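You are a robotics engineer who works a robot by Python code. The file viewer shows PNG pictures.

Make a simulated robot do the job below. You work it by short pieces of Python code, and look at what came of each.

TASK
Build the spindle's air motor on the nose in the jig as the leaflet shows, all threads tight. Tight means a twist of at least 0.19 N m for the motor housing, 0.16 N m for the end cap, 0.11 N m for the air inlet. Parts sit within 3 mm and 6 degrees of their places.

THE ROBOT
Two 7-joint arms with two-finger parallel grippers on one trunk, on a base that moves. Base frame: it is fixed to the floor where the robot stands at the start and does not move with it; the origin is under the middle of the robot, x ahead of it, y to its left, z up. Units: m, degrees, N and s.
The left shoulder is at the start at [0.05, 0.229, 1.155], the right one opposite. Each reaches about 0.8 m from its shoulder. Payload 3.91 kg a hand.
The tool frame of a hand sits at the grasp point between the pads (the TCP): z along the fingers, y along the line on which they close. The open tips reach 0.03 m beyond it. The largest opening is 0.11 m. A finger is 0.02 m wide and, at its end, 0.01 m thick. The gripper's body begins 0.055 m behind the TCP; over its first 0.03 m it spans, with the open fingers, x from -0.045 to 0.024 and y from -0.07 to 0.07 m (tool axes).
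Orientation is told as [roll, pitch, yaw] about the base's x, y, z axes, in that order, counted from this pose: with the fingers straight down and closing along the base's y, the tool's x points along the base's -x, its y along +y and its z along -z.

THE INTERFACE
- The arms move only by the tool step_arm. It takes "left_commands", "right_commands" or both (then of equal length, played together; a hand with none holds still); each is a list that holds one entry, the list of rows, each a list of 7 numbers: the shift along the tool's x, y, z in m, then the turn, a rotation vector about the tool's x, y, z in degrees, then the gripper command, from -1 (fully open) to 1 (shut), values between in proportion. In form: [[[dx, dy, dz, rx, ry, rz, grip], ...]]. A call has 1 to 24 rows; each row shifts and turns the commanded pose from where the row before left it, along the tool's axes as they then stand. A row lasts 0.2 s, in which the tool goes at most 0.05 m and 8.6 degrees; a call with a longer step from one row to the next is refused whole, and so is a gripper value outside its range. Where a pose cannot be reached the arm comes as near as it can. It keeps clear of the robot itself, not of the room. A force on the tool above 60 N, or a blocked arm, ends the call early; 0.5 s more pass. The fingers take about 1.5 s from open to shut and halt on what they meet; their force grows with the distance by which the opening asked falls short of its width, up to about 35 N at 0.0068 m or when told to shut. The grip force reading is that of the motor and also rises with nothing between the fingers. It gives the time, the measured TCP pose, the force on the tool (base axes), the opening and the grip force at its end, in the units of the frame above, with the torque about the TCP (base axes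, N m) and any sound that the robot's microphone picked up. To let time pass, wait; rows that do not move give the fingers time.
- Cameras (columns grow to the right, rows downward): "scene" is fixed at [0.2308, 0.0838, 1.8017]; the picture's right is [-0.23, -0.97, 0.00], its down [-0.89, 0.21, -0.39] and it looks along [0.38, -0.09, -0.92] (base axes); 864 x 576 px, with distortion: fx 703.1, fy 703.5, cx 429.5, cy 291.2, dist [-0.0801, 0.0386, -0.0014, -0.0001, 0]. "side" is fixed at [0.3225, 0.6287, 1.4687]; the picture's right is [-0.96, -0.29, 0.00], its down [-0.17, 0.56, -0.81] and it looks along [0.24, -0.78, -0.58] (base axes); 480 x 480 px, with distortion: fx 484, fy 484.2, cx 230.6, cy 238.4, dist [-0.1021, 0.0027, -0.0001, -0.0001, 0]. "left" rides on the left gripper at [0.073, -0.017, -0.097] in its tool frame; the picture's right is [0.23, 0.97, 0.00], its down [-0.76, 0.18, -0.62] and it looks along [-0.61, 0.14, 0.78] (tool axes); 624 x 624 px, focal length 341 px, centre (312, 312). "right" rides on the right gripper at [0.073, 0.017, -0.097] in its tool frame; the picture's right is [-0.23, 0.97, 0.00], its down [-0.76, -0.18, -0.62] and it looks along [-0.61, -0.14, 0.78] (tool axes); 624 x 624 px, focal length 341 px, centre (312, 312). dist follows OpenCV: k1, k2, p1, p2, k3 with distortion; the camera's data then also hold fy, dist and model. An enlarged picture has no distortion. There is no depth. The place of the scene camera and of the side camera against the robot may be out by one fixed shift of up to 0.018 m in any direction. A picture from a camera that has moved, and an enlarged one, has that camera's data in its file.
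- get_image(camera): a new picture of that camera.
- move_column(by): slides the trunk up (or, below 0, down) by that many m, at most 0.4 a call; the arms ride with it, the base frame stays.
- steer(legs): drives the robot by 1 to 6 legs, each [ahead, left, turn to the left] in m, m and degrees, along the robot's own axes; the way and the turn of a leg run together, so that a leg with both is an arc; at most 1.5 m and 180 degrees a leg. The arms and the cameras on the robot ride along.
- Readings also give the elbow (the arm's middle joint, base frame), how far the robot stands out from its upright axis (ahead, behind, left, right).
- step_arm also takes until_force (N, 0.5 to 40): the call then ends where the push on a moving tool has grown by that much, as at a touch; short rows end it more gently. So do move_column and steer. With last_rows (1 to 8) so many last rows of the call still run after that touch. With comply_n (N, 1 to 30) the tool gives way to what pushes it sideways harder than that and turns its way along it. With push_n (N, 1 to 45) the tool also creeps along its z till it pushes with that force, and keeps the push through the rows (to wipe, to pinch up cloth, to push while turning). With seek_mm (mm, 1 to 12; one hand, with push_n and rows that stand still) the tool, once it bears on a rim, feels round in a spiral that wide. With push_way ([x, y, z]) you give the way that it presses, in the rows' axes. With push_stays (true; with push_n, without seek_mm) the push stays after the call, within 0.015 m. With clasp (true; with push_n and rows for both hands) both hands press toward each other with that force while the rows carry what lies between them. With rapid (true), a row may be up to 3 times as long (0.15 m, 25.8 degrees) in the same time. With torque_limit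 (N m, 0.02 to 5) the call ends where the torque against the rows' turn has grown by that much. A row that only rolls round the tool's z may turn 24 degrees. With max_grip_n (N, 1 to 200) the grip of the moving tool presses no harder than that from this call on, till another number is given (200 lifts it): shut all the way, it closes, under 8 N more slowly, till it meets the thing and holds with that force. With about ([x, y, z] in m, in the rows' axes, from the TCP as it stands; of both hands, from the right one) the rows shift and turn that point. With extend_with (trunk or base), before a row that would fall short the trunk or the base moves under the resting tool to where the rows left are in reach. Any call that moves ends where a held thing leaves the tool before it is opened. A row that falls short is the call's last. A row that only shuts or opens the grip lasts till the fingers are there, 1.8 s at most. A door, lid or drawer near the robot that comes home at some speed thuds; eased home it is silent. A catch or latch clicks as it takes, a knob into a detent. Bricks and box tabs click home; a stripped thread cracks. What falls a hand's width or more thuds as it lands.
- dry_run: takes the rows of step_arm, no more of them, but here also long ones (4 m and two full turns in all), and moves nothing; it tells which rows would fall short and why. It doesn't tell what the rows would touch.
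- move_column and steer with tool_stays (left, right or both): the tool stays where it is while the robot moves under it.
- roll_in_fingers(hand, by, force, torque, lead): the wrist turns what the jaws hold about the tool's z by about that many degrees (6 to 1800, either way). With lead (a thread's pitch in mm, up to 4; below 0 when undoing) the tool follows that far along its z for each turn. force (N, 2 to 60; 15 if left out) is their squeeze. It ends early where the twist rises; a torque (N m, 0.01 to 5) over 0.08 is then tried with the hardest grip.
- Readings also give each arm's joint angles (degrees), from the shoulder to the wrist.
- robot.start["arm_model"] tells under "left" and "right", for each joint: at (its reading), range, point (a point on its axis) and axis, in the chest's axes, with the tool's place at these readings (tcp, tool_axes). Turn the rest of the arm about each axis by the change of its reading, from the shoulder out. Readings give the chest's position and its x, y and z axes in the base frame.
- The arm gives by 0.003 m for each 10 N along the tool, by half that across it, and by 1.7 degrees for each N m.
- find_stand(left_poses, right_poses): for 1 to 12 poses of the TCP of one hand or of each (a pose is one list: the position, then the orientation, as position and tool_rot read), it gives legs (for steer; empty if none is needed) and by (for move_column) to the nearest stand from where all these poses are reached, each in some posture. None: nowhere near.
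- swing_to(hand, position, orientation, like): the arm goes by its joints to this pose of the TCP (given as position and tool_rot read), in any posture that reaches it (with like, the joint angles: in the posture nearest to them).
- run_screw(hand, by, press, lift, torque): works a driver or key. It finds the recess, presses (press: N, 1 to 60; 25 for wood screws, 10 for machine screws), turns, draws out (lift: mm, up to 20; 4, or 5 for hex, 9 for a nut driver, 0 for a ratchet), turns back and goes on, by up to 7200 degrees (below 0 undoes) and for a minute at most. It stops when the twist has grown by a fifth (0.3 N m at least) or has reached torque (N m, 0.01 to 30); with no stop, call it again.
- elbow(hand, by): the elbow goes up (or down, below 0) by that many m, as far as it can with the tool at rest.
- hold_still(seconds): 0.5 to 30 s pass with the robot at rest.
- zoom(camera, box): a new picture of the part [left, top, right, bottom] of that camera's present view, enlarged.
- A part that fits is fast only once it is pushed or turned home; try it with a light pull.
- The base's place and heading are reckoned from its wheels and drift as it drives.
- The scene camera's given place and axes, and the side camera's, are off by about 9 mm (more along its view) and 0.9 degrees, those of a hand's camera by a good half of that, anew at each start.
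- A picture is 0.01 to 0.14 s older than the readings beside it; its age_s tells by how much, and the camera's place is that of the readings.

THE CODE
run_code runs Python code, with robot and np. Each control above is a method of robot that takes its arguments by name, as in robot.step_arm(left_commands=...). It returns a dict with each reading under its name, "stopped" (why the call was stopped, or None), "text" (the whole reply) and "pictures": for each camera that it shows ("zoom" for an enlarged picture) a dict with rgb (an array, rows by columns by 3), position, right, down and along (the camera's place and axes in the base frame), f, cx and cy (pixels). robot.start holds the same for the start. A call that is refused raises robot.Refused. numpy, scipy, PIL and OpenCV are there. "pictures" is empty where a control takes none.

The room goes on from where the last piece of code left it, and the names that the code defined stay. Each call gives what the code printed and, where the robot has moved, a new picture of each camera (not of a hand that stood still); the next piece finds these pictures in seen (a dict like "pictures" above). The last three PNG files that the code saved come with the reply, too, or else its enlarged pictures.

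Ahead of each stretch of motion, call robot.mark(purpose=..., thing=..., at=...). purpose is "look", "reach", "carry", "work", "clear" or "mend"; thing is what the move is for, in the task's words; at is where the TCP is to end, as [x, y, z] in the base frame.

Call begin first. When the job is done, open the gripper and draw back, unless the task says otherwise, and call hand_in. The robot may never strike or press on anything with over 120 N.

Request:
begin()

```text
The code runs in /workdir/runs/start0.
time_s: 0.0
left_position: [0.2506, 0.1459, 1.2257]
left_tool_rot: [0.0, 0.0, 0.0]
left_ft_force: [0.4, 0.6, 0.1]
left_ft_torque: [-0.01, -0.02, 0.02]
left_finger_gap: 0.1097
left_gripper_force: 0.1
left_joint angles: [136.5, 44.2, -83.2, 120.4, -40.0, 103.8, -95.0]
left_elbow: [0.2113, 0.4322, 1.3296]
right_position: [0.3258, -0.135, 1.1221]
right_tool_rot: [0.2, 0.0, 0.1]
right_ft_force: [-0.1, 0.2, 0.8]
right_ft_torque: [-0.03, -0.02, -0.01]
right_finger_gap: 0.1099
right_gripper_force: 0.1
right_joint angles: [92.7, 37.4, -59.8, 122.1, -69.9, 115.2, -90.1]
right_elbow: [0.3055, -0.402, 1.1808]
trunk travel left (down, up): [-0.375, 0.128]
robot x, y, heading: [0.0011, -0.0039, 0.0]
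stands out: [0.379, 0.295, 0.492, 0.473]
chest position: [0.0008, 0.0003, 1.1557]
chest axes: [[1.0, 0.0, 0.0], [0.0, 1.0, 0.0], [0.0, 0.0, 1.0]]
at 0 s; pictures: scene, right, left, side
```

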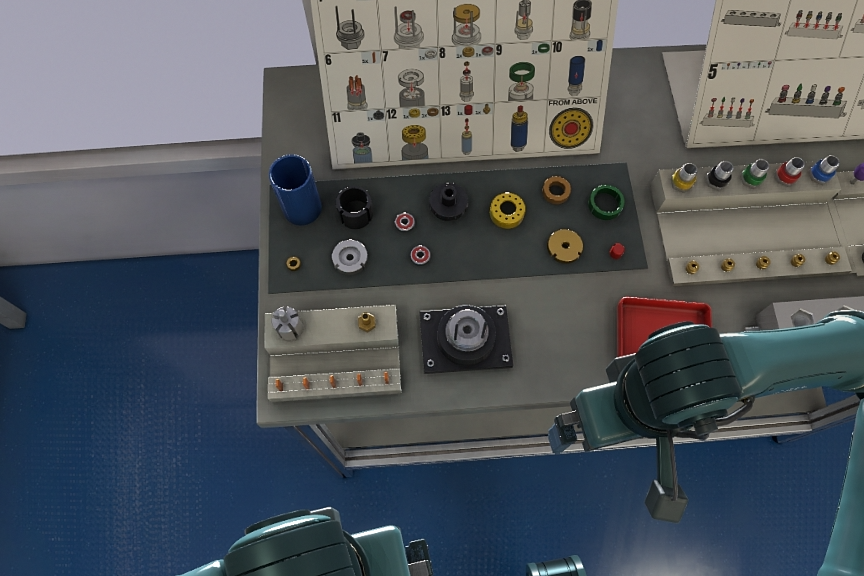

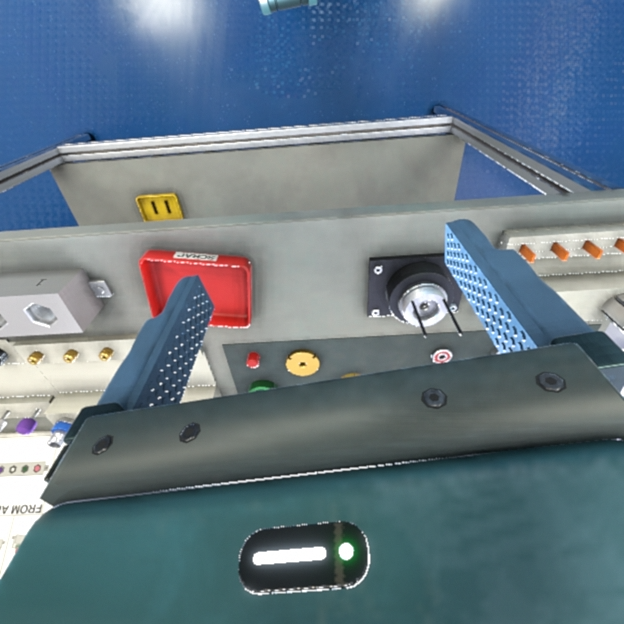

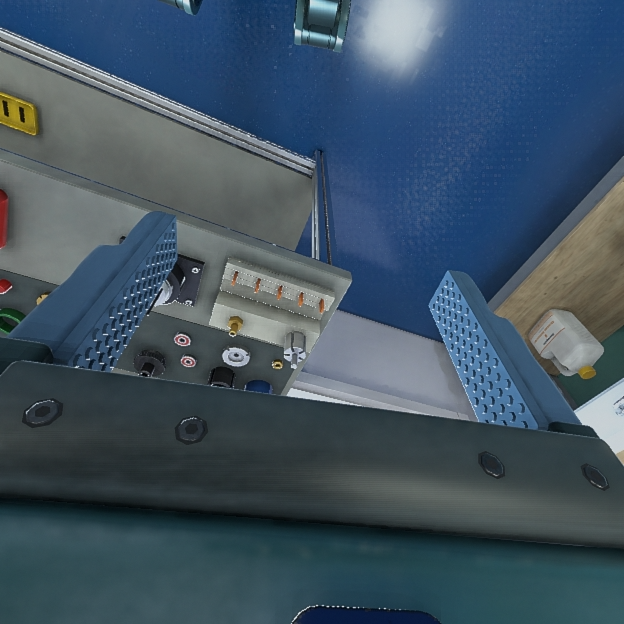

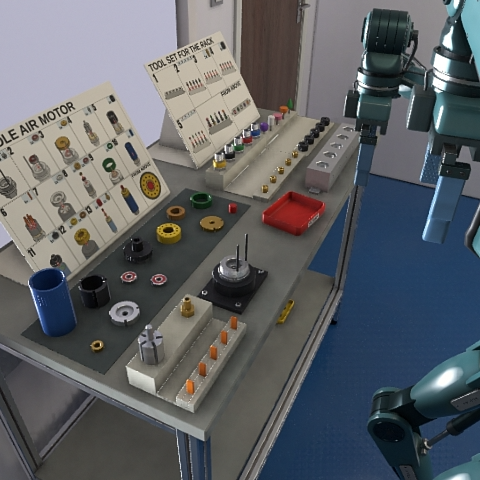

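```python
from PIL import Image
import cv2
print(robot.start.keys())
print(robot.start['arm_model'])
def save(p,name):
    Image.fromarray(p['rgb']).save(name)
def zm(cam,box,name):
    r=robot.zoom(camera=cam,box=box)
    p=r['pictures']['zoom']
    save(p,name)
    print(name,p['rgb'].shape,{k:v for k,v in p.items() if k!='rgb'})
    return p
z1=zm('scene',[315,0,465,100],'a.png')
z2=zm('scene',[465,0,615,100],'b.png')
z3=zm('scene',[315,70,465,170],'c.png')
```

```text
dict_keys(['stopped', 'text', 'time_s', 'left_position', 'left_tool_rot', 'left_ft_force', 'left_ft_torque', 'left_finger_gap', 'left_gripper_force', 'left_joint angles', 'left_elbow', 'right_position', 'right_tool_rot', 'right_ft_force', 'right_ft_torque', 'right_finger_gap', 'right_gripper_force', 'right_joint angles', 'right_elbow', 'trunk travel left (down, up)', 'robot x, y, heading', 'stands out', 'chest position', 'chest axes', 'pictures', 'arm_model'])
{'left': {'at': [136.47, 44.18, -83.18, 120.4, -40.02, 103.78, -95.02], 'range': [[-66.0, 170.0], [-23.0, 147.0], [-147.0, 147.0], [2.0, 144.0], [-164.0, 164.0], [-115.0, 115.0], [-172.0, 172.0]], 'point': [[0.05, 0.1646, 0.0], [0.05, 0.229, 0.0], [0.0959, 0.2938, 0.0484], [0.2109, 0.4308, 0.1728], [0.2317, 0.3428, 0.2108], [0.2495, 0.1456, 0.2597], [0.2495, 0.1455, 0.2047]], 'axis': [[0.0, -1.0, 0.0], [-0.725, 0.0, 0.6888], [-0.4939, -0.6969, -0.5199], [0.7769, -0.0851, -0.6239], [-0.0869, 0.9669, -0.2401], [0.996, 0.0896, 0.0005], [-0.0007, 0.0019, 1.0]], 'slides': [False, False, False, False, False, False, False], 'tcp': [0.2496, 0.1452, 0.0697], 'tool_axes': [[-1.0, -0.0021, -0.0007], [-0.0021, 1.0, -0.0019], [0.0007, -0.0019, -1.0]]}, 'right': {'at': [92.66, 37.39, -59.78, 122.11, -69.88, 115.16, -90.12], 'range': [[-66.0, 170.0], [-23.0, 147.0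], [-147.0, 147.0], [2.0, 144.0], [-164.0, 164.0], [-115.0, 115.0], [-172.0, 172.0]], 'point': [[0.05, -0.1646, 0.0], [0.05, -0.229, 0.0], [0.1238, -0.2855, 0.0034], [0.3061, -0.4035, 0.022], [0.3251, -0.3197, 0.0692], [0.3255, -0.1352, 0.1562], [0.3255, -0.1351, 0.1012]], 'axis': [[0.0, -1.0, 0.0], [0.0463, 0.0, -0.9989], [0.7937, -0.6072, 0.0368], [-0.3453, -0.3999, 0.849], [0.0022, 0.9043, 0.4269], [-1.0, 0.0027, -0.0004], [0.0004, 0.0019, -1.0]], 'slides': [False, False, False, False, False, False, False], 'tcp': [0.3256, -0.1348, -0.0338], 'tool_axes': [[-1.0, 0.0006, -0.0004], [0.0006, 1.0, 0.0019], [0.0004, 0.0019, -1.0]]}}
a.png (576, 864, 3) {'position': array([0.2308, 0.0838, 1.8017]), 'right': array([-0.233 , -0.9725,  0.    ]), 'down': array([-0.8944,  0.2143, -0.3925]), 'along': array([ 0.3817, -0.0915, -0.9197]), 'f': 3938.5, 'cx': 656.2, 'cy': 1651.5, 'age_s': 0.079}
b.png (576, 864, 3) {'position': array([0.2308, 0.0838, 1.8017]), 'right': array([-0.233 , -0.9725,  0.    ]), 'down': array([-0.8944,  0.2143, -0.3925]), 'along': array([ 0.3817, -0.0915, -0.9197]), 'f': 3906.5, 'cx': -191.4, 'cy': 1642.7, 'age_s': 0.079}
c.png (576, 864, 3) {'position': array([0.2308, 0.0838, 1.8017]), 'right': array([-0.233 , -0.9725,  0.    ]), 'down': array([-0.8944,  0.2143, -0.3925]), 'along': array([ 0.3817, -0.0915, -0.9197]), 'f': 3987.5, 'cx': 657.8, 'cy': 1264.1, 'age_s': 0.079}
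at 0 s; pictures: a.png, b.png, c.png
```

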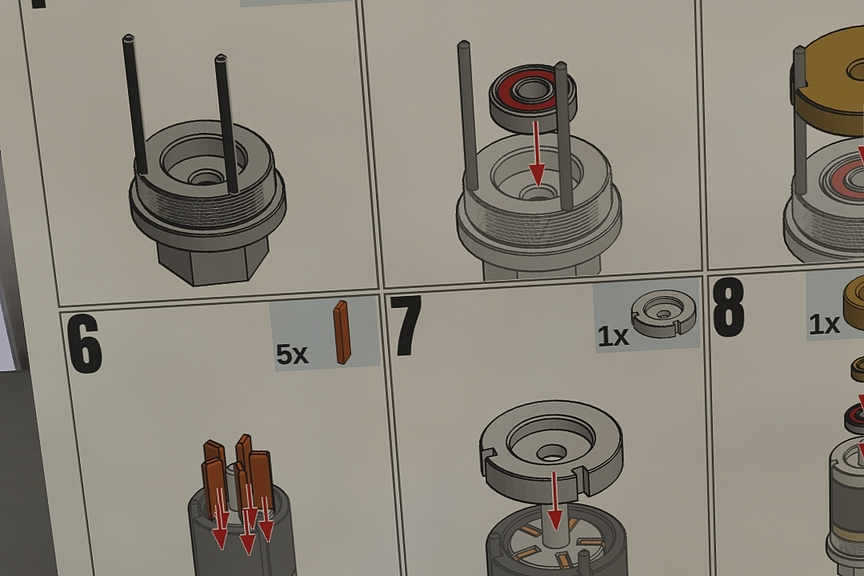

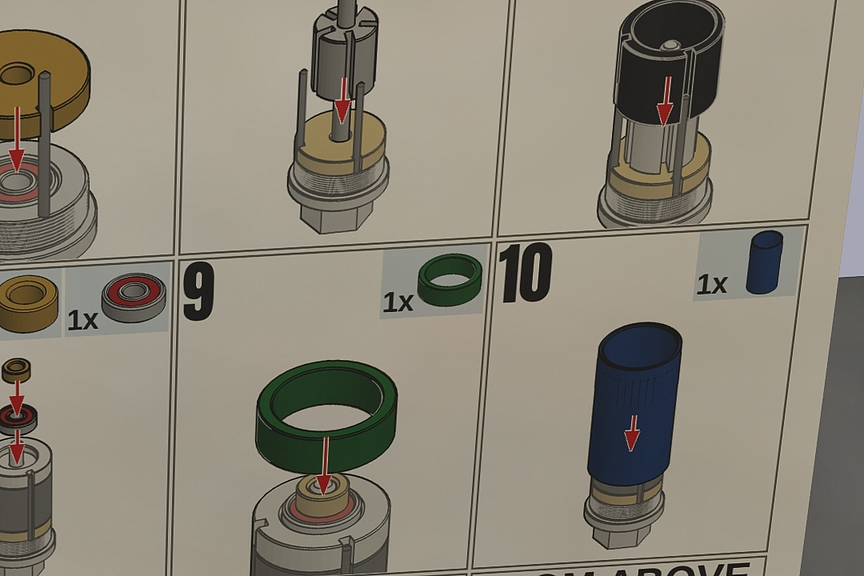

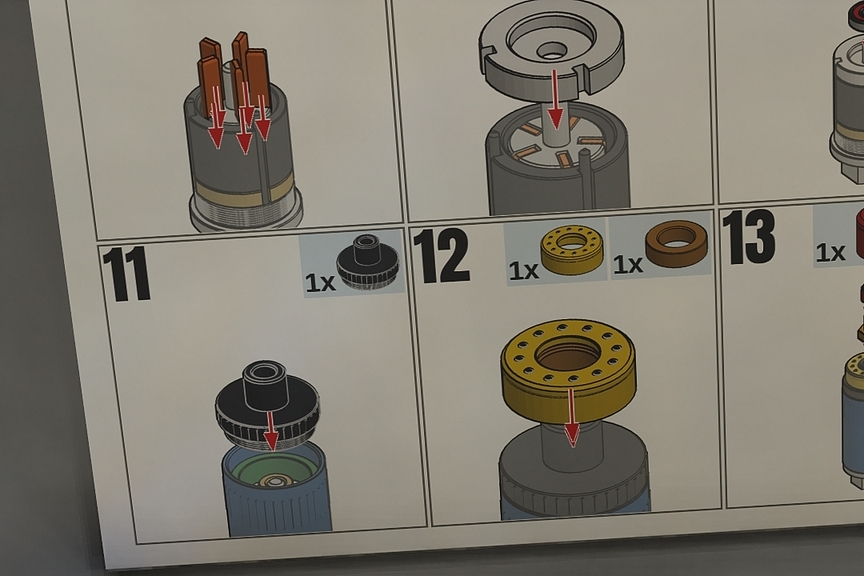

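```python
z1=zm('scene',[450,75,600,175],'a.png')
z2=zm('side',[0,80,180,260],'b.png')
z3=zm('scene',[405,25,505,92],'c.png')
```

```text
a.png (576, 864, 3) {'position': array([0.2308, 0.0838, 1.8017]), 'right': array([-0.233 , -0.9725,  0.    ]), 'down': array([-0.8944,  0.2143, -0.3925]), 'along': array([ 0.3817, -0.0915, -0.9197]), 'f': 3971.0, 'cx': -113.0, 'cy': 1232.8, 'age_s': 0.079}
b.png (480, 480, 3) {'position': array([0.3225, 0.6287, 1.4687]), 'right': array([-0.9565, -0.2916,  0.    ]), 'down': array([-0.1706,  0.5595, -0.8111]), 'along': array([ 0.2365, -0.7758, -0.585 ]), 'f': 1232.2, 'cx': 608.9, 'cy': 420.7, 'age_s': 0.084}
c.png (576, 864, 3) {'position': array([0.2308, 0.0838, 1.8017]), 'right': array([-0.233 , -0.9725,  0.    ]), 'down': array([-0.8944,  0.2143, -0.3925]), 'along': array([ 0.3817, -0.0915, -0.9197]), 'f': 5900.5, 'cx': 215.7, 'cy': 2255.1, 'age_s': 0.079}
at 0 s; pictures: a.png, b.png, c.png
```

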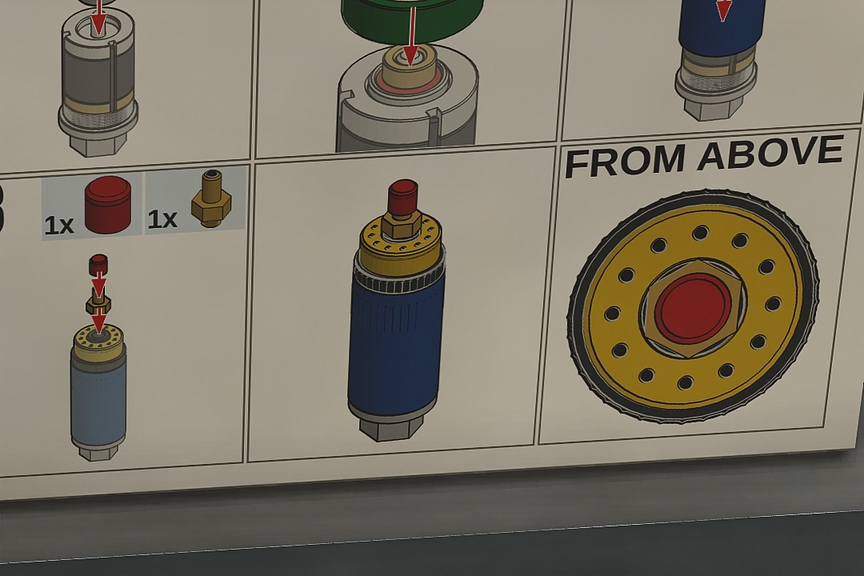

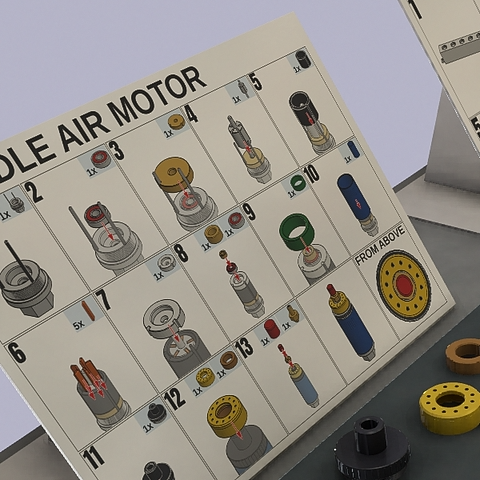

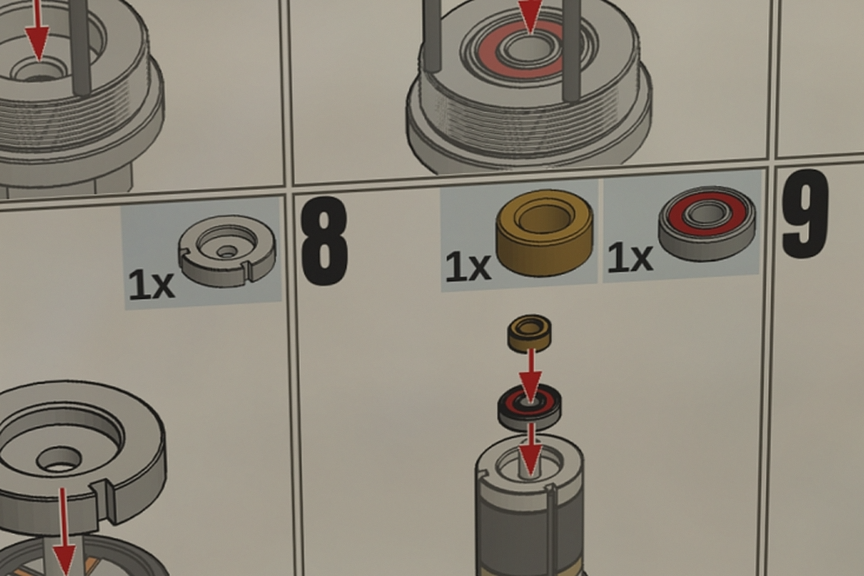

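```python
z1=zm('scene',[260,145,455,285],'a.png')
z2=zm('scene',[430,160,640,290],'b.png')
z3=zm('scene',[255,290,420,405],'c.png')
```

```text
a.png (576, 864, 3) {'position': array([0.2308, 0.0838, 1.8017]), 'right': array([-0.233 , -0.9725,  0.    ]), 'down': array([-0.8944,  0.2143, -0.3925]), 'along': array([ 0.3817, -0.0915, -0.9197]), 'f': 2874.4, 'cx': 728.5, 'cy': 601.0, 'age_s': 0.079}
b.png (576, 864, 3) {'position': array([0.2308, 0.0838, 1.8017]), 'right': array([-0.233 , -0.9725,  0.    ]), 'down': array([-0.8944,  0.2143, -0.3925]), 'along': array([ 0.3817, -0.0915, -0.9197]), 'f': 2865.8, 'cx': -2.2, 'cy': 559.6, 'age_s': 0.079}
c.png (576, 864, 3) {'position': array([0.2308, 0.0838, 1.8017]), 'right': array([-0.233 , -0.9725,  0.    ]), 'down': array([-0.8944,  0.2143, -0.3925]), 'along': array([ 0.3817, -0.0915, -0.9197]), 'f': 3497.4, 'cx': 892.7, 'cy': 5.7, 'age_s': 0.079}
at 0 s; pictures: a.png, b.png, c.png
```

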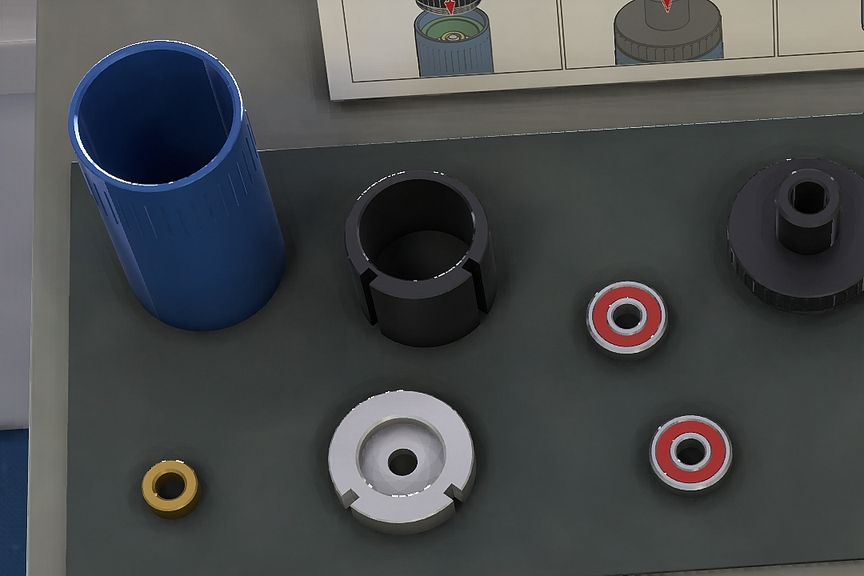

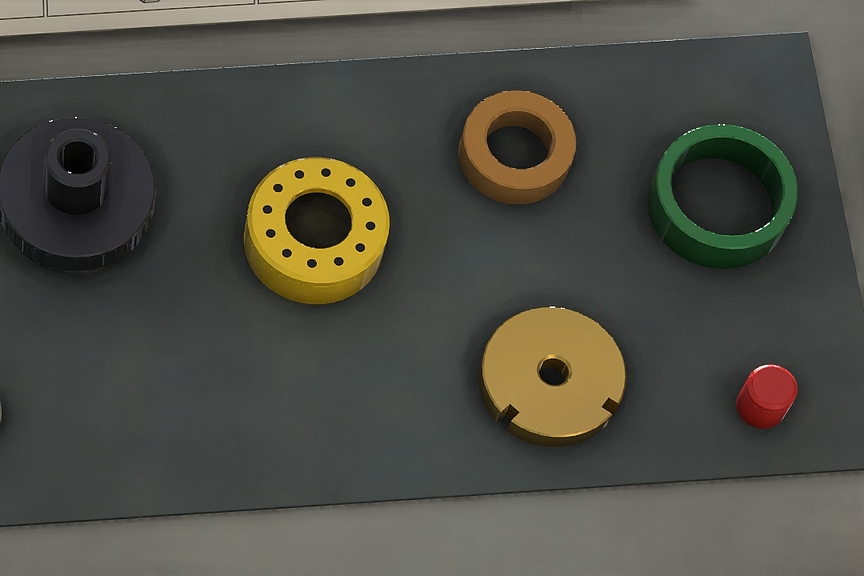

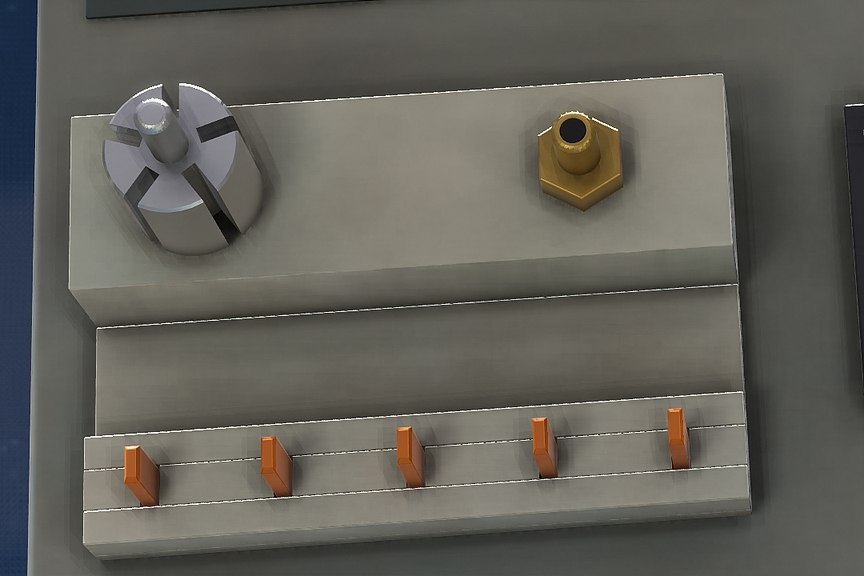

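```python
z1=zm('scene',[405,290,525,380],'a.png')
z2=zm('side',[190,225,280,315],'b.png')
z3=zm('right',[360,245,470,355],'c.png')
```

```text
a.png (576, 864, 3) {'position': array([0.2308, 0.0838, 1.8017]), 'right': array([-0.233 , -0.9725,  0.    ]), 'down': array([-0.8944,  0.2143, -0.3925]), 'along': array([ 0.3817, -0.0915, -0.9197]), 'f': 4485.9, 'cx': 204.4, 'cy': 7.4, 'age_s': 0.079}
b.png (480, 480, 3) {'position': array([0.3225, 0.6287, 1.4687]), 'right': array([-0.9565, -0.2916,  0.    ]), 'down': array([-0.1706,  0.5595, -0.8111]), 'along': array([ 0.2365, -0.7758, -0.585 ]), 'f': 2570.3, 'cx': 216.4, 'cy': 71.3, 'age_s': 0.084}
c.png (624, 624, 3) {'position': array([ 0.2547, -0.1174,  1.2187]), 'right': array([0.2277, 0.9737, 0.0014]), 'down': array([ 0.7612, -0.1789,  0.6235]), 'along': array([ 0.6073, -0.1409, -0.7819]), 'f': 1934.5, 'cx': -272.3, 'cy': 380.1, 'age_s': 0.039}
at 0 s; pictures: a.png, b.png, c.png
```

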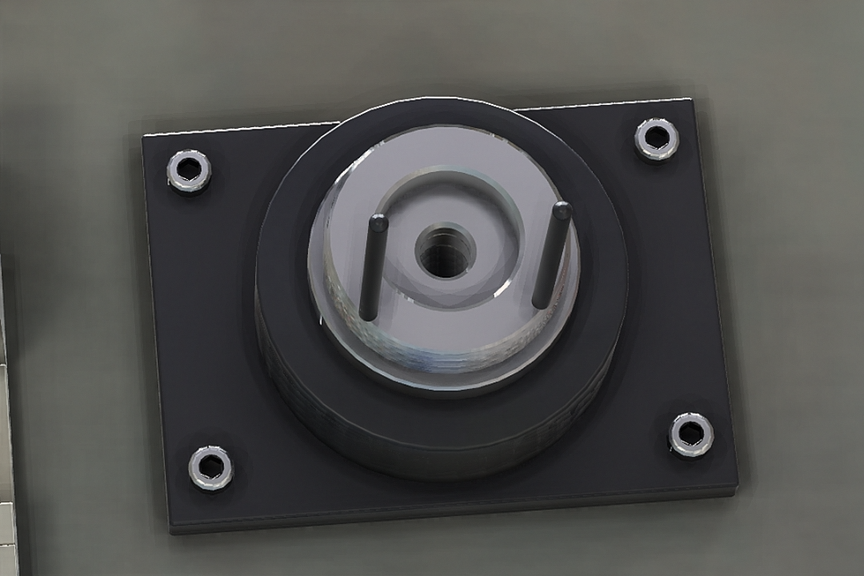

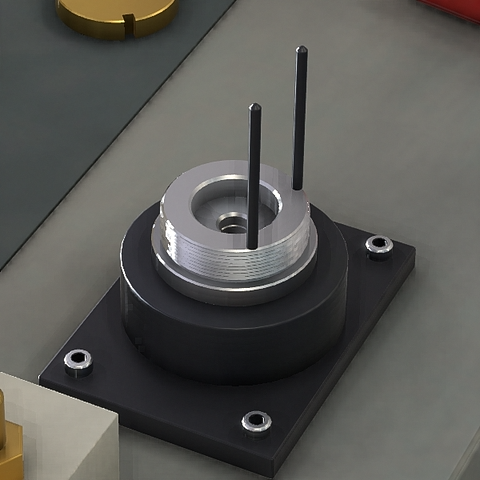

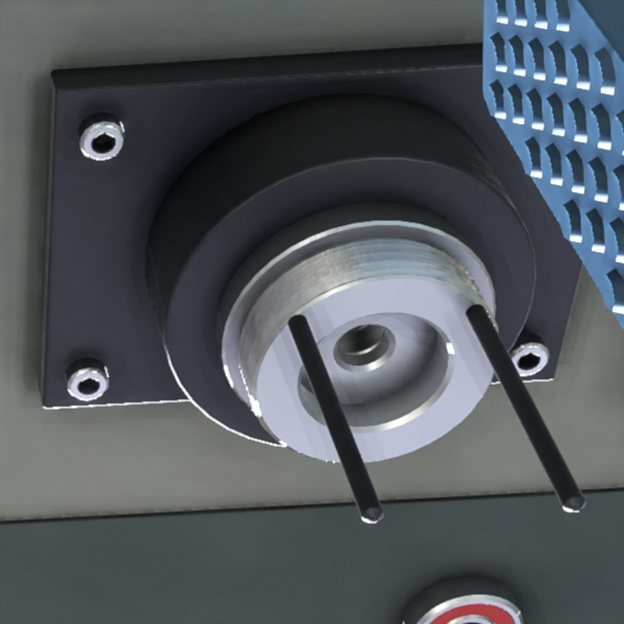

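```python
z1=zm('side',[20,245,180,405],'a.png')
z2=zm('side',[110,170,250,310],'b.png')
z3=zm('side',[120,285,255,420],'c.png')
```

```text
a.png (480, 480, 3) {'position': array([0.3225, 0.6287, 1.4687]), 'right': array([-0.9565, -0.2916,  0.    ]), 'down': array([-0.1706,  0.5595, -0.8111]), 'along': array([ 0.2365, -0.7758, -0.585 ]), 'f': 1389.6, 'cx': 625.4, 'cy': -16.9, 'age_s': 0.084}
b.png (480, 480, 3) {'position': array([0.3225, 0.6287, 1.4687]), 'right': array([-0.9565, -0.2916,  0.    ]), 'down': array([-0.1706,  0.5595, -0.8111]), 'along': array([ 0.2365, -0.7758, -0.585 ]), 'f': 1645.8, 'cx': 413.7, 'cy': 234.3, 'age_s': 0.084}
c.png (480, 480, 3) {'position': array([0.3225, 0.6287, 1.4687]), 'right': array([-0.9565, -0.2916,  0.    ]), 'down': array([-0.1706,  0.5595, -0.8111]), 'along': array([ 0.2365, -0.7758, -0.585 ]), 'f': 1675.4, 'cx': 392.5, 'cy': -161.6, 'age_s': 0.084}
at 0 s; pictures: a.png, b.png, c.png
```

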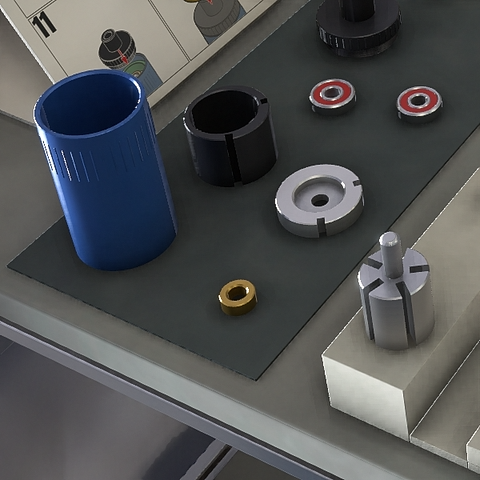

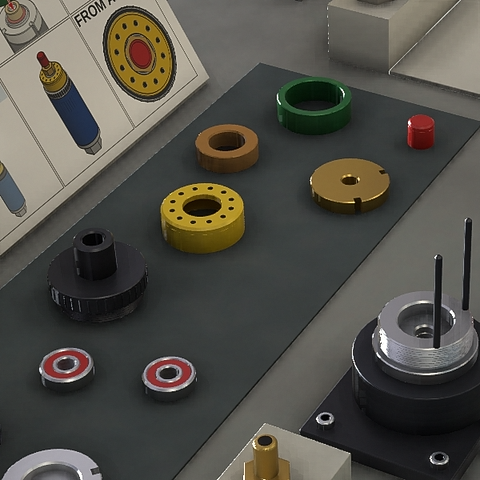

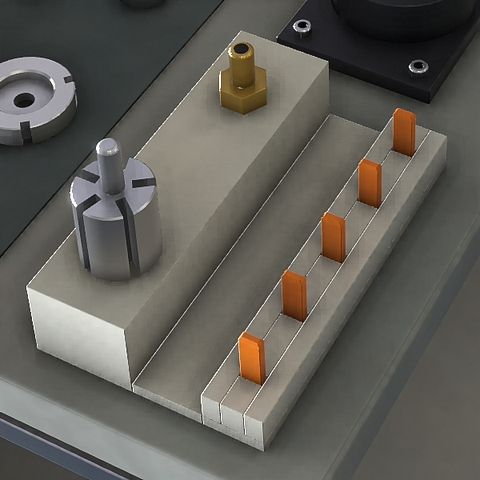

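```python
import pickle
from scipy.spatial.transform import Rotation as Rot
from scipy.optimize import least_squares
np.set_printoptions(precision=4,suppress=True,linewidth=150)
for c,p in robot.start['pictures'].items():
    print(c,{k:v for k,v in p.items() if k!='rgb'})
R0=np.diag([-1.,1,-1])
def rpy2R(r): return Rot.from_euler('xyz',r,degrees=True).as_matrix()@R0
def R2rpy(R): return Rot.from_matrix(R@R0).as_euler('xyz',degrees=True)
def camR(p): return np.array([p['right'],p['down'],p['along']]).T
for h in ['left','right']:
    R=rpy2R(robot.start[h+'_tool_rot']); t=np.array(robot.start[h+'_position']); p=robot.start['pictures'][h]
    print(h,R.T@(p['position']-t)); print((R.T@camR(p)).T)
r=robot.zoom(camera='right',box=[140,220,300,380]); print(r['text']); print(r.keys())
save(r['pictures']['zoom'],'a.png')
r=robot.zoom(camera='right',box=[420,200,580,360]); save(r['pictures']['zoom'],'b.png')
r=robot.zoom(camera='side',box=[340,110,480,250]); save(r['pictures']['zoom'],'c.png')
```

```text
scene {'position': array([0.2308, 0.0838, 1.8017]), 'right': array([-0.233 , -0.9725,  0.    ]), 'down': array([-0.8944,  0.2143, -0.3925]), 'along': array([ 0.3817, -0.0915, -0.9197]), 'f': 703.1, 'cx': 429.5, 'cy': 291.2, 'fy': 703.5, 'dist': array([-0.0801,  0.0386, -0.0014, -0.0001,  0.    ]), 'model': 'radial', 'age_s': 0.079}
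right {'position': array([ 0.2547, -0.1174,  1.2187]), 'right': array([0.2277, 0.9737, 0.0014]), 'down': array([ 0.7612, -0.1789,  0.6235]), 'along': array([ 0.6073, -0.1409, -0.7819]), 'f': 341.0, 'cx': 312.0, 'cy': 312.0, 'age_s': 0.039}
left {'position': array([0.1771, 0.1292, 1.321 ]), 'right': array([-0.2277,  0.9738, -0.0034]), 'down': array([0.7611, 0.1802, 0.6232]), 'along': array([ 0.6075,  0.1393, -0.7821]), 'f': 341.0, 'cx': 312.0, 'cy': 312.0, 'age_s': 0.031}
side {'position': array([0.3225, 0.6287, 1.4687]), 'right': array([-0.9565, -0.2916,  0.    ]), 'down': array([-0.1706,  0.5595, -0.8111]), 'along': array([ 0.2365, -0.7758, -0.585 ]), 'f': 484.0, 'cx': 230.6, 'cy': 238.4, 'fy': 484.2, 'dist': array([-0.1021,  0.0027, -0.0001, -0.0001,  0.    ]), 'model': 'radial', 'age_s': 0.084}
left [ 0.0735 -0.0167 -0.0953]
[[ 0.2277  0.9738  0.0034]
 [-0.7611  0.1802 -0.6232]
 [-0.6075  0.1393  0.7821]]
right [ 0.0711  0.0181 -0.0965]
[[-0.2294  0.9733  0.002 ]
 [-0.7609 -0.1781 -0.6241]
 [-0.6071 -0.1447  0.7814]]
3.90 times; it has an f, cx and cy of its own
dict_keys(['stopped', 'text', '3.90 times; it has an f, cx and cy of its own', 'pictures'])
at 0 s; pictures: a.png, b.png, c.png
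```

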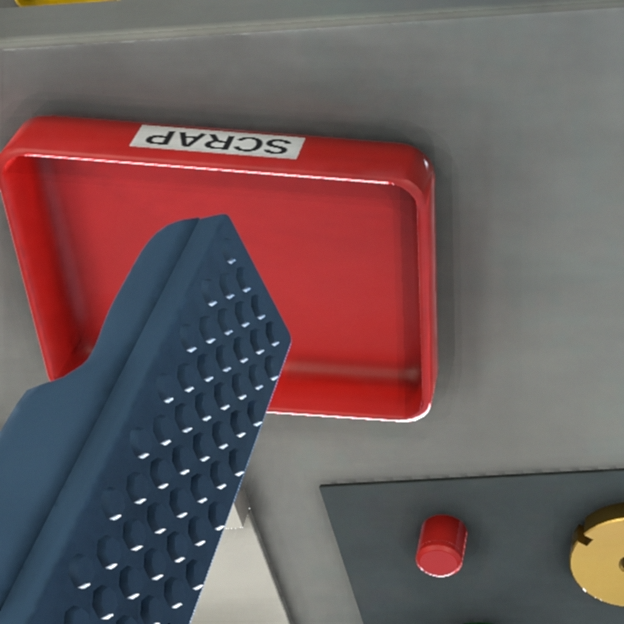

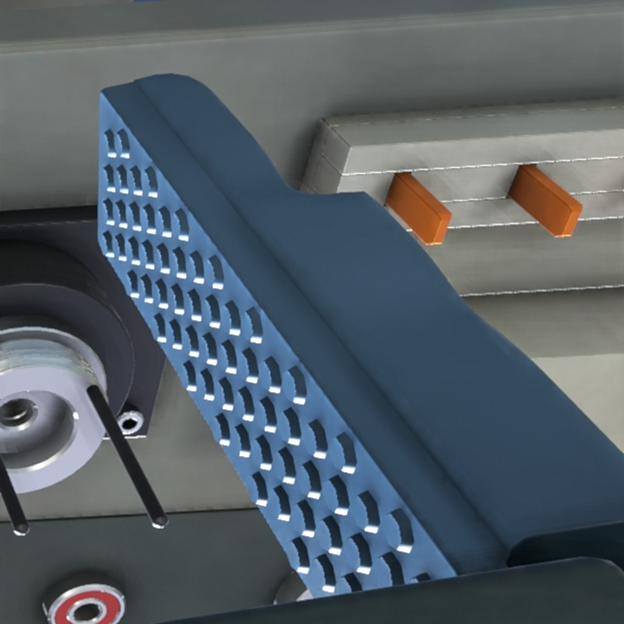

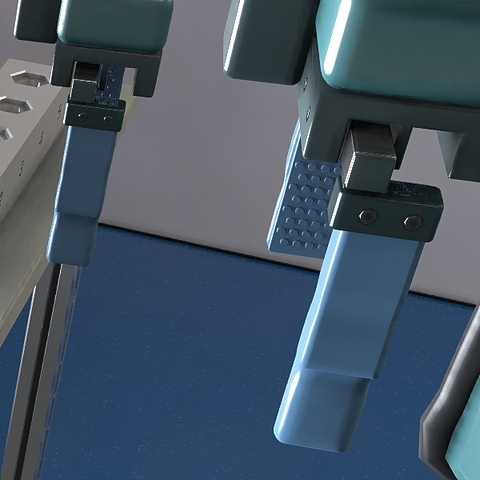

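```python
IM={}
def Z(cam,box,name,file=None):
    p=robot.zoom(camera=cam,box=[float(b) for b in box])['pictures']['zoom']
    p=dict(p); p['cam']=cam; IM[name]=p
    if file: save(p,file)
    return p
Z('scene',[405,290,525,380],'s_jig'); Z('side',[190,225,280,315],'d_jig'); Z('right',[360,245,470,355],'r0_jig')
Z('scene',[260,145,455,285],'s_L'); Z('scene',[430,160,640,290],'s_R'); Z('scene',[255,290,420,405],'s_rack')
Z('side',[20,245,180,405],'d_L'); Z('side',[110,170,250,310],'d_R'); Z('side',[120,285,255,420],'d_rack')
Z('right',[140,220,300,380],'r0_a'); Z('right',[420,200,580,360],'r0_b')
Z('left',[200,245,335,380],'l0_rack','a.png'); Z('left',[120,245,260,385],'l0_b','b.png'); Z('right',[230,320,340,430],'r0_c','c.png')
def ray(p,u,v):
    d=camR(p)@np.array([(u-p['cx'])/p['f'],(v-p['cy'])/p['f'],1.]); return np.array(p['position']),d/np.linalg.norm(d)
def tri(obs):
    A=np.zeros((3,3));b=np.zeros(3)
    rs=[ray(IM[n],u,v) for n,u,v in obs]
    for o,d in rs:
        M=np.eye(3)-np.outer(d,d);A+=M;b+=M@o
    X=np.linalg.solve(A,b)
    return X,[round(1000*np.linalg.norm(np.cross(X-o,d)),1) for o,d in rs]
print(tri([('s_jig',189,170),('d_jig',77,358),('r0_jig',529,357)]))
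print(tri([('s_jig',657,138),('r0_jig',88,383)]))
print(tri([('s_jig',691,433),('d_jig',377,243),('r0_jig',101,140)]))
print(tri([('s_jig',211,467),('d_jig',256,420)]))
print(tri([('s_jig',379,220),('d_jig',256,105),('r0_jig',573,505)]))
print(tri([('s_jig',562,209),('d_jig',302,48),('r0_jig',372,515)]))
```

```text
(array([0.5719, 0.0024, 0.8624]), [np.float64(10.3), np.float64(7.4), np.float64(3.3)])
(array([ 0.5705, -0.1014,  0.8433]), [np.float64(4.0), np.float64(4.0)])
(array([ 0.487 , -0.089 ,  0.8638]), [np.float64(9.6), np.float64(7.8), np.float64(1.9)])
(array([0.504 , 0.0149, 0.8658]), [np.float64(8.9), np.float64(8.9)])
(array([ 0.5152, -0.0235,  0.9665]), [np.float64(9.2), np.float64(7.3), np.float64(2.3)])
(array([ 0.5089, -0.0587,  0.967 ]), [np.float64(9.0), np.float64(7.1), np.float64(2.2)])
at 0 s; pictures: a.png, b.png, c.png
```

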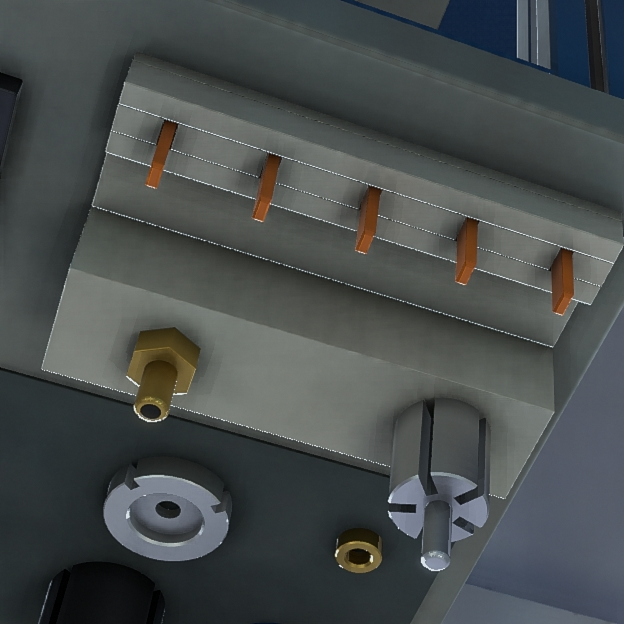

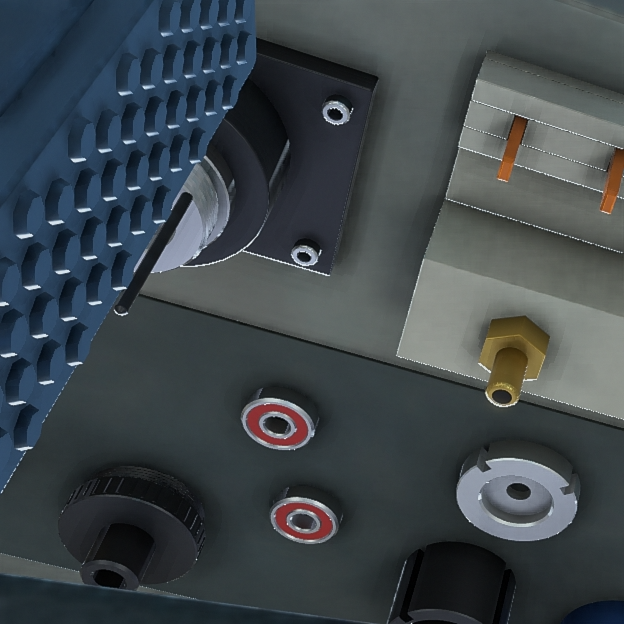

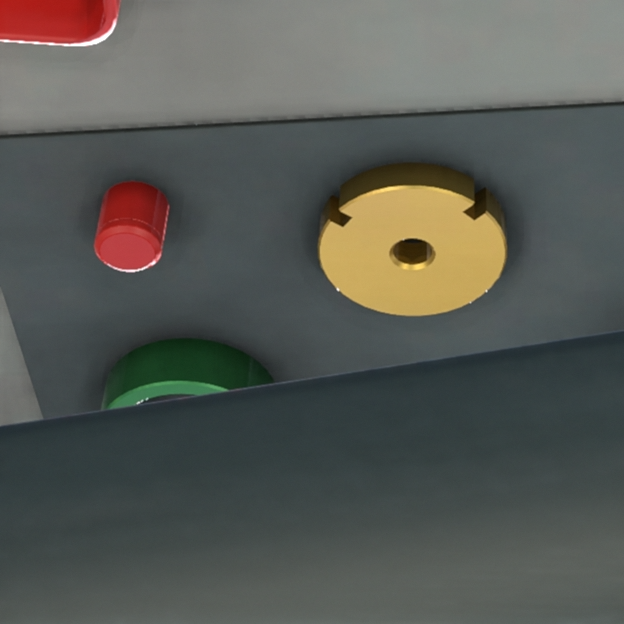

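```python
OBS={
'bFL':[('s_jig',189,170),('d_jig',77,358),('r0_jig',529,357),('l0_b',305,255)],
'bFR':[('s_jig',657,138),('r0_jig',88,383)],
'bNR':[('s_jig',691,433),('d_jig',377,243),('r0_jig',101,140)],
'bNL':[('s_jig',211,467),('d_jig',256,420),('l0_b',335,112)],
'pinL':[('s_jig',379,220),('d_jig',256,106),('r0_jig',573,505),('l0_b',121,310)],
'pinR':[('s_jig',562,209),('d_jig',302,49),('r0_jig',372,515)],
'brgN':[('s_L',691,451),('d_L',419,99),('d_R',169,373),('l0_b',278,424),('r0_b',87,609)],
'brgF':[('s_L',627,316),('d_L',332,93),('d_R',67,365),('l0_b',304,520)],
'inlet':[('s_rack',573,129),('d_rack',241,48),('l0_rack',151,411),('l0_b',502,396)],
'rotor':[('s_rack',153,113),('d_rack',108,146),('l0_rack',435,560)],
'spacer':[('s_L',169,485),('d_L',237,292),('l0_rack',358,556)],
'red':[('s_R',772,384),('d_R',421,122),('r0_c',128,249)],
'fplate':[('s_R',554,370),('d_R',349,179),('r0_c',412,254)],
'V1':[('s_rack',132,462),('d_rack',251,339),('l0_rack',562,304)],
'V2':[('s_rack',268,452),('d_rack',294,276),('l0_rack',464,273)],
'V3':[('s_rack',404,443),('d_rack',333,218),('l0_rack',364,243)],
'V4':[('s_rack',540,433),('d_rack',370,164),('l0_rack',261,211),('r0_b',569,221)],
'V5':[('s_rack',675,424),('d_rack',404,114),('l0_rack',153,177),('r0_b',438,228)],
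'matNR':[('s_R',864,469)],
'ecap':[('s_L',807,196),('s_R',77,156),('d_R',93,239),('l0_b',109,576)],
'yel':[('s_R',318,218),('d_R',202,205)],
'felt':[('s_R',519,139),('d_R',227,141)],
'green':[('s_R',724,186),('d_R',314,96)],
'hous':[('s_L',156,116),('d_L',90,102)],
'cyl':[('s_L',417,234),('d_L',226,112)],
'rplate':[('s_L',401,456),('d_L',319,192),('l0_rack',166,517),('l0_b',517,496)],
}
del OBS['matNR']
CORR={c:np.zeros(6) for c in ['scene','side','left','right']}
def campose(p,corr=None):
    c=(corr or CORR)[p['cam']]
    R=camR(p); U,_,Vt=np.linalg.svd(R); R=U@Vt
    return np.array(p['position'])+R@c[:3], R@Rot.from_rotvec(c[3:]).as_matrix()
def proj(p,X,corr=None):
    o,R=campose(p,corr); q=(np.atleast_2d(X)-o)@R
    return np.c_[p['cx']+p['f']*q[:,0]/q[:,2],p['cy']+p['f']*q[:,1]/q[:,2]]
def ray(p,u,v):
    o,R=campose(p); d=R@np.array([(u-p['cx'])/p['f'],(v-p['cy'])/p['f'],1.]); return o,d/np.linalg.norm(d)
def onz(p,u,v,z):
    if isinstance(p,str): p=IM[p]
    o,d=ray(p,u,v); return o+d*(z-o[2])/d[2]
def BA():
    names=list(OBS); cams=list(CORR)
    x0=np.r_[np.concatenate([CORR[c] for c in cams]),np.concatenate([tri(OBS[n])[0] for n in names])]
    def un(x): return {c:x[6*i:6*i+6] for i,c in enumerate(cams)},{n:x[24+3*i:27+3*i] for i,n in enumerate(names)}
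    def res(x):
        C,P=un(x); r=[]
        for n in names:
            for im,u,v in OBS[n]: r+=list((proj(IM[im],P[n],C)[0]-[u,v])/1.2)
        for c in cams:
            s=1 if c in('scene','side') else .5
            r+=list(C[c][:3]/(0.007*s))+list(C[c][3:]/np.radians(0.6*s))
        for g in (['bFL','bFR','bNR','bNL'],['pinL','pinR'],['brgN','brgF'],['V1','V2','V3','V4','V5']):
            z=np.array([P[n][2] for n in g]); r+=list((z-z.mean())/0.0002)
        return np.array(r)
    s=least_squares(res,x0,x_scale=0.001,loss='soft_l1',f_scale=2)
    C,P=un(s.x); print('cost',s.cost,len(s.fun))
    return C,P
C,P=BA(); CORR.update(C)
for c in C: print(c,C[c][:3]*1000,np.degrees(C[c][3:]))
for n in P: print(n,P[n],[np.round(proj(IM[im],P[n])[0]-[u,v],1).tolist() for im,u,v in OBS[n]])
```

```text
cost 26.954821286040474 195
scene [  0.648  -14.3263   3.9491] [-1.5889 -0.038  -0.5147]
side [-8.8091  0.6615  2.7804] [-0.1097  0.0255 -0.8215]
left [ 1.0169 -1.4875  2.5739] [-0.7926  0.059   0.1356]
right [-1.4459 -1.4627 -7.9968] [-0.1786  0.118  -0.0603]
bFL [0.57   0.0057 0.8599] [[-0.6, -0.5], [1.3, 0.1], [-0.4, 0.1], [0.3, 0.0]]
bFR [ 0.5538 -0.098   0.86  ] [[-0.4, -0.1], [-0.4, -0.2]]
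bNR [ 0.4862 -0.0875  0.8599] [[-0.2, -0.3], [1.4, 0.5], [-0.0, 0.5]]
bNL [0.5021 0.0161 0.8599] [[0.6, -0.1], [0.4, 0.1], [0.9, 0.6]]
pinL [ 0.5155 -0.0205  0.9637] [[0.2, -0.1], [-0.1, -0.0], [0.1, -0.3], [0.0, 0.2]]
pinR [ 0.5097 -0.0563  0.9636] [[-0.2, -0.4], [0.7, 0.1], [-0.0, -0.1]]
brgN [ 0.6685 -0.0066  0.8556] [[-0.2, 0.4], [-0.3, 1.1], [-0.1, -0.1], [-0.5, -0.7], [-0.0, 1.0]]
brgF [0.7271 0.0044 0.8555] [[-0.3, 0.5], [-0.0, -0.5], [-0.8, -1.1], [-0.0, -0.6]]
inlet [0.5689 0.0906 0.919 ] [[-0.5, 0.0], [0.1, 0.2], [-0.5, -0.2], [-0.3, 0.1]]
rotor [0.5856 0.1952 0.9515] [[-0.5, 0.2], [0.0, 0.2], [-0.8, 0.0]]
spacer [0.6974 0.1794 0.8557] [[0.1, 0.0], [0.1, 0.2], [-0.0, 0.2]]
red [ 0.6091 -0.2942  0.864 ] [[0.1, 0.6], [-1.0, -0.3], [-0.1, 0.1]]
fplate [ 0.6352 -0.2212  0.8577] [[0.2, -0.6], [0.5, -0.2], [0.3, -0.4]]
V1 [0.5132 0.2237 0.8899] [[-0.4, 0.5], [-0.3, -0.8], [-0.3, 0.1]]
V2 [0.5077 0.1877 0.8899] [[0.4, 0.7], [-0.8, -0.4], [0.3, 0.5]]
V3 [0.5022 0.1519 0.89  ] [[0.1, -0.1], [-0.6, -0.2], [0.3, -0.7]]
V4 [0.4968 0.116  0.89  ] [[-0.1, -0.4], [-1.2, -0.3], [-0.3, -0.8], [0.2, -0.7]]
V5 [0.4911 0.08   0.89  ] [[0.7, -0.3], [-0.5, -0.7], [0.8, -0.9], [0.5, 0.2]]
ecap [ 0.7422 -0.0672  0.8902] [[1.2, 0.5], [0.3, 0.3], [-0.6, 0.4], [0.9, 1.3]]
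yel [ 0.7102 -0.1515  0.8663] [[0.0, 0.1], [-0.2, -0.1]]
felt [ 0.7289 -0.2357  0.8597] [[0.1, 0.3], [-0.5, -0.3]]
green [ 0.6904 -0.3027  0.8643] [[0.1, 0.2], [-0.4, -0.2]]
hous [0.7891 0.1524 0.9514] [[-0.2, -0.5], [0.7, 0.4]]
cyl [0.7611 0.0736 0.8862] [[-0.1, -0.3], [0.5, 0.3]]
rplate [0.6887 0.0959 0.8582] [[0.1, 0.5], [0.1, 1.8], [-0.3, -0.4], [-0.6, 2.1]]
at 0 s; pictures: none, as the robot has not moved
```

```python
def dia(im,a,b,z):
    A=onz(im,*a,z);B=onz(im,*b,z); return round(1000*np.linalg.norm(A-B),1),((A+B)/2).round(4)
def zat(im,u,v,xy):
    # height where ray passes nearest to vertical line at xy
    o,d=ray(IM[im],u,v); t=((np.array(xy[:2])-o[:2])@d[:2])/(d[:2]@d[:2]); X=o+t*d
    return X[2],np.linalg.norm(X[:2]-xy[:2])
for n,o in {'pinLbase':[('s_jig',369,314),('d_jig',251,245),('r0_jig',477,314)],
 'pinRbase':[('s_jig',541,302),('d_jig',297,186),('r0_jig',298,322)],
 'nosehole':[('s_jig',445,251),('r0_jig',362,347)],
 'nosepocket':[('s_jig',449,233),('d_jig',237,199),('r0_jig',376,371)],
 'matcornerNL':[('d_L',257,379),('s_rack',86,17)],
 'matcornerFL':[('d_L',7,266),('s_L',70,162)],
 'matcornerFR':[('d_R',260,64),('s_R',808,33)],
 'rackFR':[('s_rack',722,73),('d_rack',240,30),('l0_rack',42,370)],
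 'rackFL':[('s_rack',71,117),('d_rack',27,288),('l0_rack',503,497)],
 'rotortop':[('s_rack',169,147),('d_rack',113,187),('l0_rack',438,507)],
 'vrackNR':[('s_rack',748,497),('d_rack',446,136)],
 }.items(): print(n,*tri(o))
print('brg',dia('s_L',(650,452),(732,450),.8555),dia('s_L',(675,452),(706,450),.8555))
print('spacer',dia('s_L',(141,486),(197,484),.8557),dia('s_L',(155,486),(184,484),.8557))
print('rplate',dia('s_L',(328,458),(474,454),.8582),dia('s_L',(357,458),(445,454),.8582),dia('s_L',(388,461),(417,461),.851))
print('cyl',dia('s_L',(345,235),(489,233),.8862),dia('s_L',(359,230),(475,228),.8862))
print('hous',dia('s_L',(68,118),(244,114),.9514),dia('s_L',(79,118),(234,114),.9514))
print('fplate',dia('s_R',(482,372),(626,370),.8577),dia('s_R',(540,371),(568,370),.8577))
print('yel',dia('s_R',(247,220),(389,218),.8663),dia('s_R',(285,218),(352,218),.8663))
print('felt',dia('s_R',(462,140),(576,138),.8597),dia('s_R',(486,140),(553,138),.8597))
print('green',dia('s_R',(655,187),(797,185),.8643),dia('s_R',(671,187),(782,185),.8643))
print('red',dia('s_R',(746,386),(797,384),.864))
print('ecap',dia('s_R',(46,157),(109,155),.8902),dia('s_R',(60,157),(94,155),.8902),dia('s_R',(-2,190),(156,186),.868))
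print('rotor',dia('s_rack',(103,149),(236,145),.928),dia('s_rack',(134,114),(172,112),.95))
print('inlet',dia('s_rack',(552,133),(594,131),.917),dia('s_rack',(538,160),(622,154),.9))
print('nose',dia('s_jig',(328,237),(572,231),.907),dia('s_jig',(375,236),(524,232),.907),dia('s_jig',(308,260),(580,254),.895),dia('s_jig',(256,275),(628,270),.888))
```

```text
pinLbase [ 0.5155 -0.0203  0.9049] [np.float64(0.8), np.float64(0.4), np.float64(0.5)]
pinRbase [ 0.5096 -0.0562  0.9048] [np.float64(0.4), np.float64(0.2), np.float64(0.2)]
nosehole [ 0.5279 -0.041   0.8949] [np.float64(0.3), np.float64(0.3)]
nosepocket [ 0.5274 -0.0411  0.9055] [np.float64(0.7), np.float64(0.4), np.float64(0.9)]
matcornerNL [0.6612 0.2239 0.8468] [np.float64(0.3), np.float64(0.3)]
matcornerFL [0.8428 0.1961 0.8461] [np.float64(0.6), np.float64(0.6)]
matcornerFR [ 0.7564 -0.3638  0.8446] [np.float64(0.3), np.float64(0.3)]
rackFR [0.5878 0.0472 0.8877] [np.float64(0.5), np.float64(0.3), np.float64(0.3)]
rackFL [0.6156 0.2261 0.8863] [np.float64(0.2), np.float64(0.4), np.float64(0.4)]
rotortop [0.5852 0.1955 0.927 ] [np.float64(0.3), np.float64(0.3), np.float64(0.2)]
vrackNR [0.4733 0.065  0.8654] [np.float64(0.2), np.float64(0.2)]
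brg (np.float64(29.7), array([ 0.6687, -0.0068,  0.8555])) (np.float64(11.2), array([ 0.6687, -0.0066,  0.8555]))
spacer (np.float64(20.1), array([0.6974, 0.1794, 0.8557])) (np.float64(10.4), array([0.6974, 0.1792, 0.8557]))
rplate (np.float64(52.6), array([0.6889, 0.0959, 0.8582])) (np.float64(31.7), array([0.6889, 0.0959, 0.8582])) (np.float64(10.5), array([0.6902, 0.0958, 0.851 ]))
cyl (np.float64(52.0), array([0.761 , 0.0736, 0.8862])) (np.float64(41.9), array([0.763 , 0.0732, 0.8862]))
hous (np.float64(59.9), array([0.789 , 0.1523, 0.9514])) (np.float64(52.8), array([0.7889, 0.1522, 0.9514]))
fplate (np.float64(52.6), array([ 0.6346, -0.2209,  0.8577])) (np.float64(10.3), array([ 0.6348, -0.2209,  0.8577]))
yel (np.float64(52.5), array([ 0.7098, -0.1514,  0.8663])) (np.float64(24.7), array([ 0.7102, -0.1517,  0.8663]))
felt (np.float64(43.0), array([ 0.729 , -0.2357,  0.8597])) (np.float64(25.3), array([ 0.7289, -0.2359,  0.8597]))
green (np.float64(52.9), array([ 0.6903, -0.3035,  0.8643])) (np.float64(41.4), array([ 0.6903, -0.3037,  0.8643]))
red (np.float64(18.5), array([ 0.609 , -0.2939,  0.864 ]))
ecap (np.float64(22.9), array([ 0.7423, -0.0673,  0.8902])) (np.float64(12.4), array([ 0.7424, -0.0671,  0.8902])) (np.float64(58.5), array([ 0.7414, -0.0675,  0.868 ]))
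rotor (np.float64(35.1), array([0.5845, 0.1954, 0.928 ])) (np.float64(9.8), array([0.5862, 0.1953, 0.95  ]))
inlet (np.float64(11.3), array([0.5688, 0.0906, 0.917 ])) (np.float64(22.9), array([0.5675, 0.0904, 0.9   ]))
nose (np.float64(51.5), array([ 0.5274, -0.0411,  0.907 ])) (np.float64(31.4), array([ 0.5274, -0.041 ,  0.907 ])) (np.float64(58.0), array([ 0.5264, -0.0402,  0.895 ])) (np.float64(79.8), array([ 0.5253, -0.0399,  0.888 ]))
at 0 s; pictures: none, as the robot has not moved
```

```python
Z('scene',[260,350,600,576],'s_low','a.png'); Z('side',[180,200,480,480],'d_low','b.png'); Z('left',[100,0,400,300],'l0_low','c.png')
for c in ['scene','side','left','right']:
    IM[c+'0']=dict(robot.start['pictures'][c]); IM[c+'0']['cam']=c
L=[[.789,.152,.96,0,0,-9],[.761,.074,.90,0,0,-9],[.727,.004,.88,0,0,-9],[.527,-.041,.93,0,0,-9],[.527,-.041,1.12,0,0,-9],[.49,.08,.91,0,0,-9]]
Rr=[[.742,-.067,.89,0,0,-9],[.729,-.236,.88,0,0,-9],[.69,-.30,.88,0,0,-9],[.527,-.041,.93,0,0,-9],[.527,-.041,1.10,0,0,-9]]
print(robot.find_stand(left_poses=L,right_poses=Rr)['text'])
print(robot.find_stand(left_poses=L)['text'])
print(robot.find_stand(right_poses=Rr)['text'])
print('table edge',onz('left0',351,273,.8445),onz('left0',0,150,.8445),onz('right0',0,232,.8445),onz('right0',624,189,.8445))
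print('frame', tri([('left0',320,152),('right0',437,108)]), onz('right0',88,136,0),onz('right0',437,108,0))
```

```text
legs: None
by: None
legs: [[0.075, 0.15, 0.0], [0.0, 0.0, -60.0]]
by: 0.0
legs: [[0.15, 0.15, 0.0], [0.0, 0.0, 15.0]]
by: -0.1
table edge [0.4603 0.2613 0.8445] [ 0.3834 -0.2367  0.8445] [ 0.3405 -0.5216  0.8445] [0.4536 0.1912 0.8445]
frame (array([ 0.5067,  0.2357, -0.0354]), [np.float64(2.1), np.float64(2.1)]) [ 0.3259 -0.8797  0.    ] [0.5015 0.2262 0.    ]
at 0 s; pictures: scene, side, a.png, b.png, c.png
```

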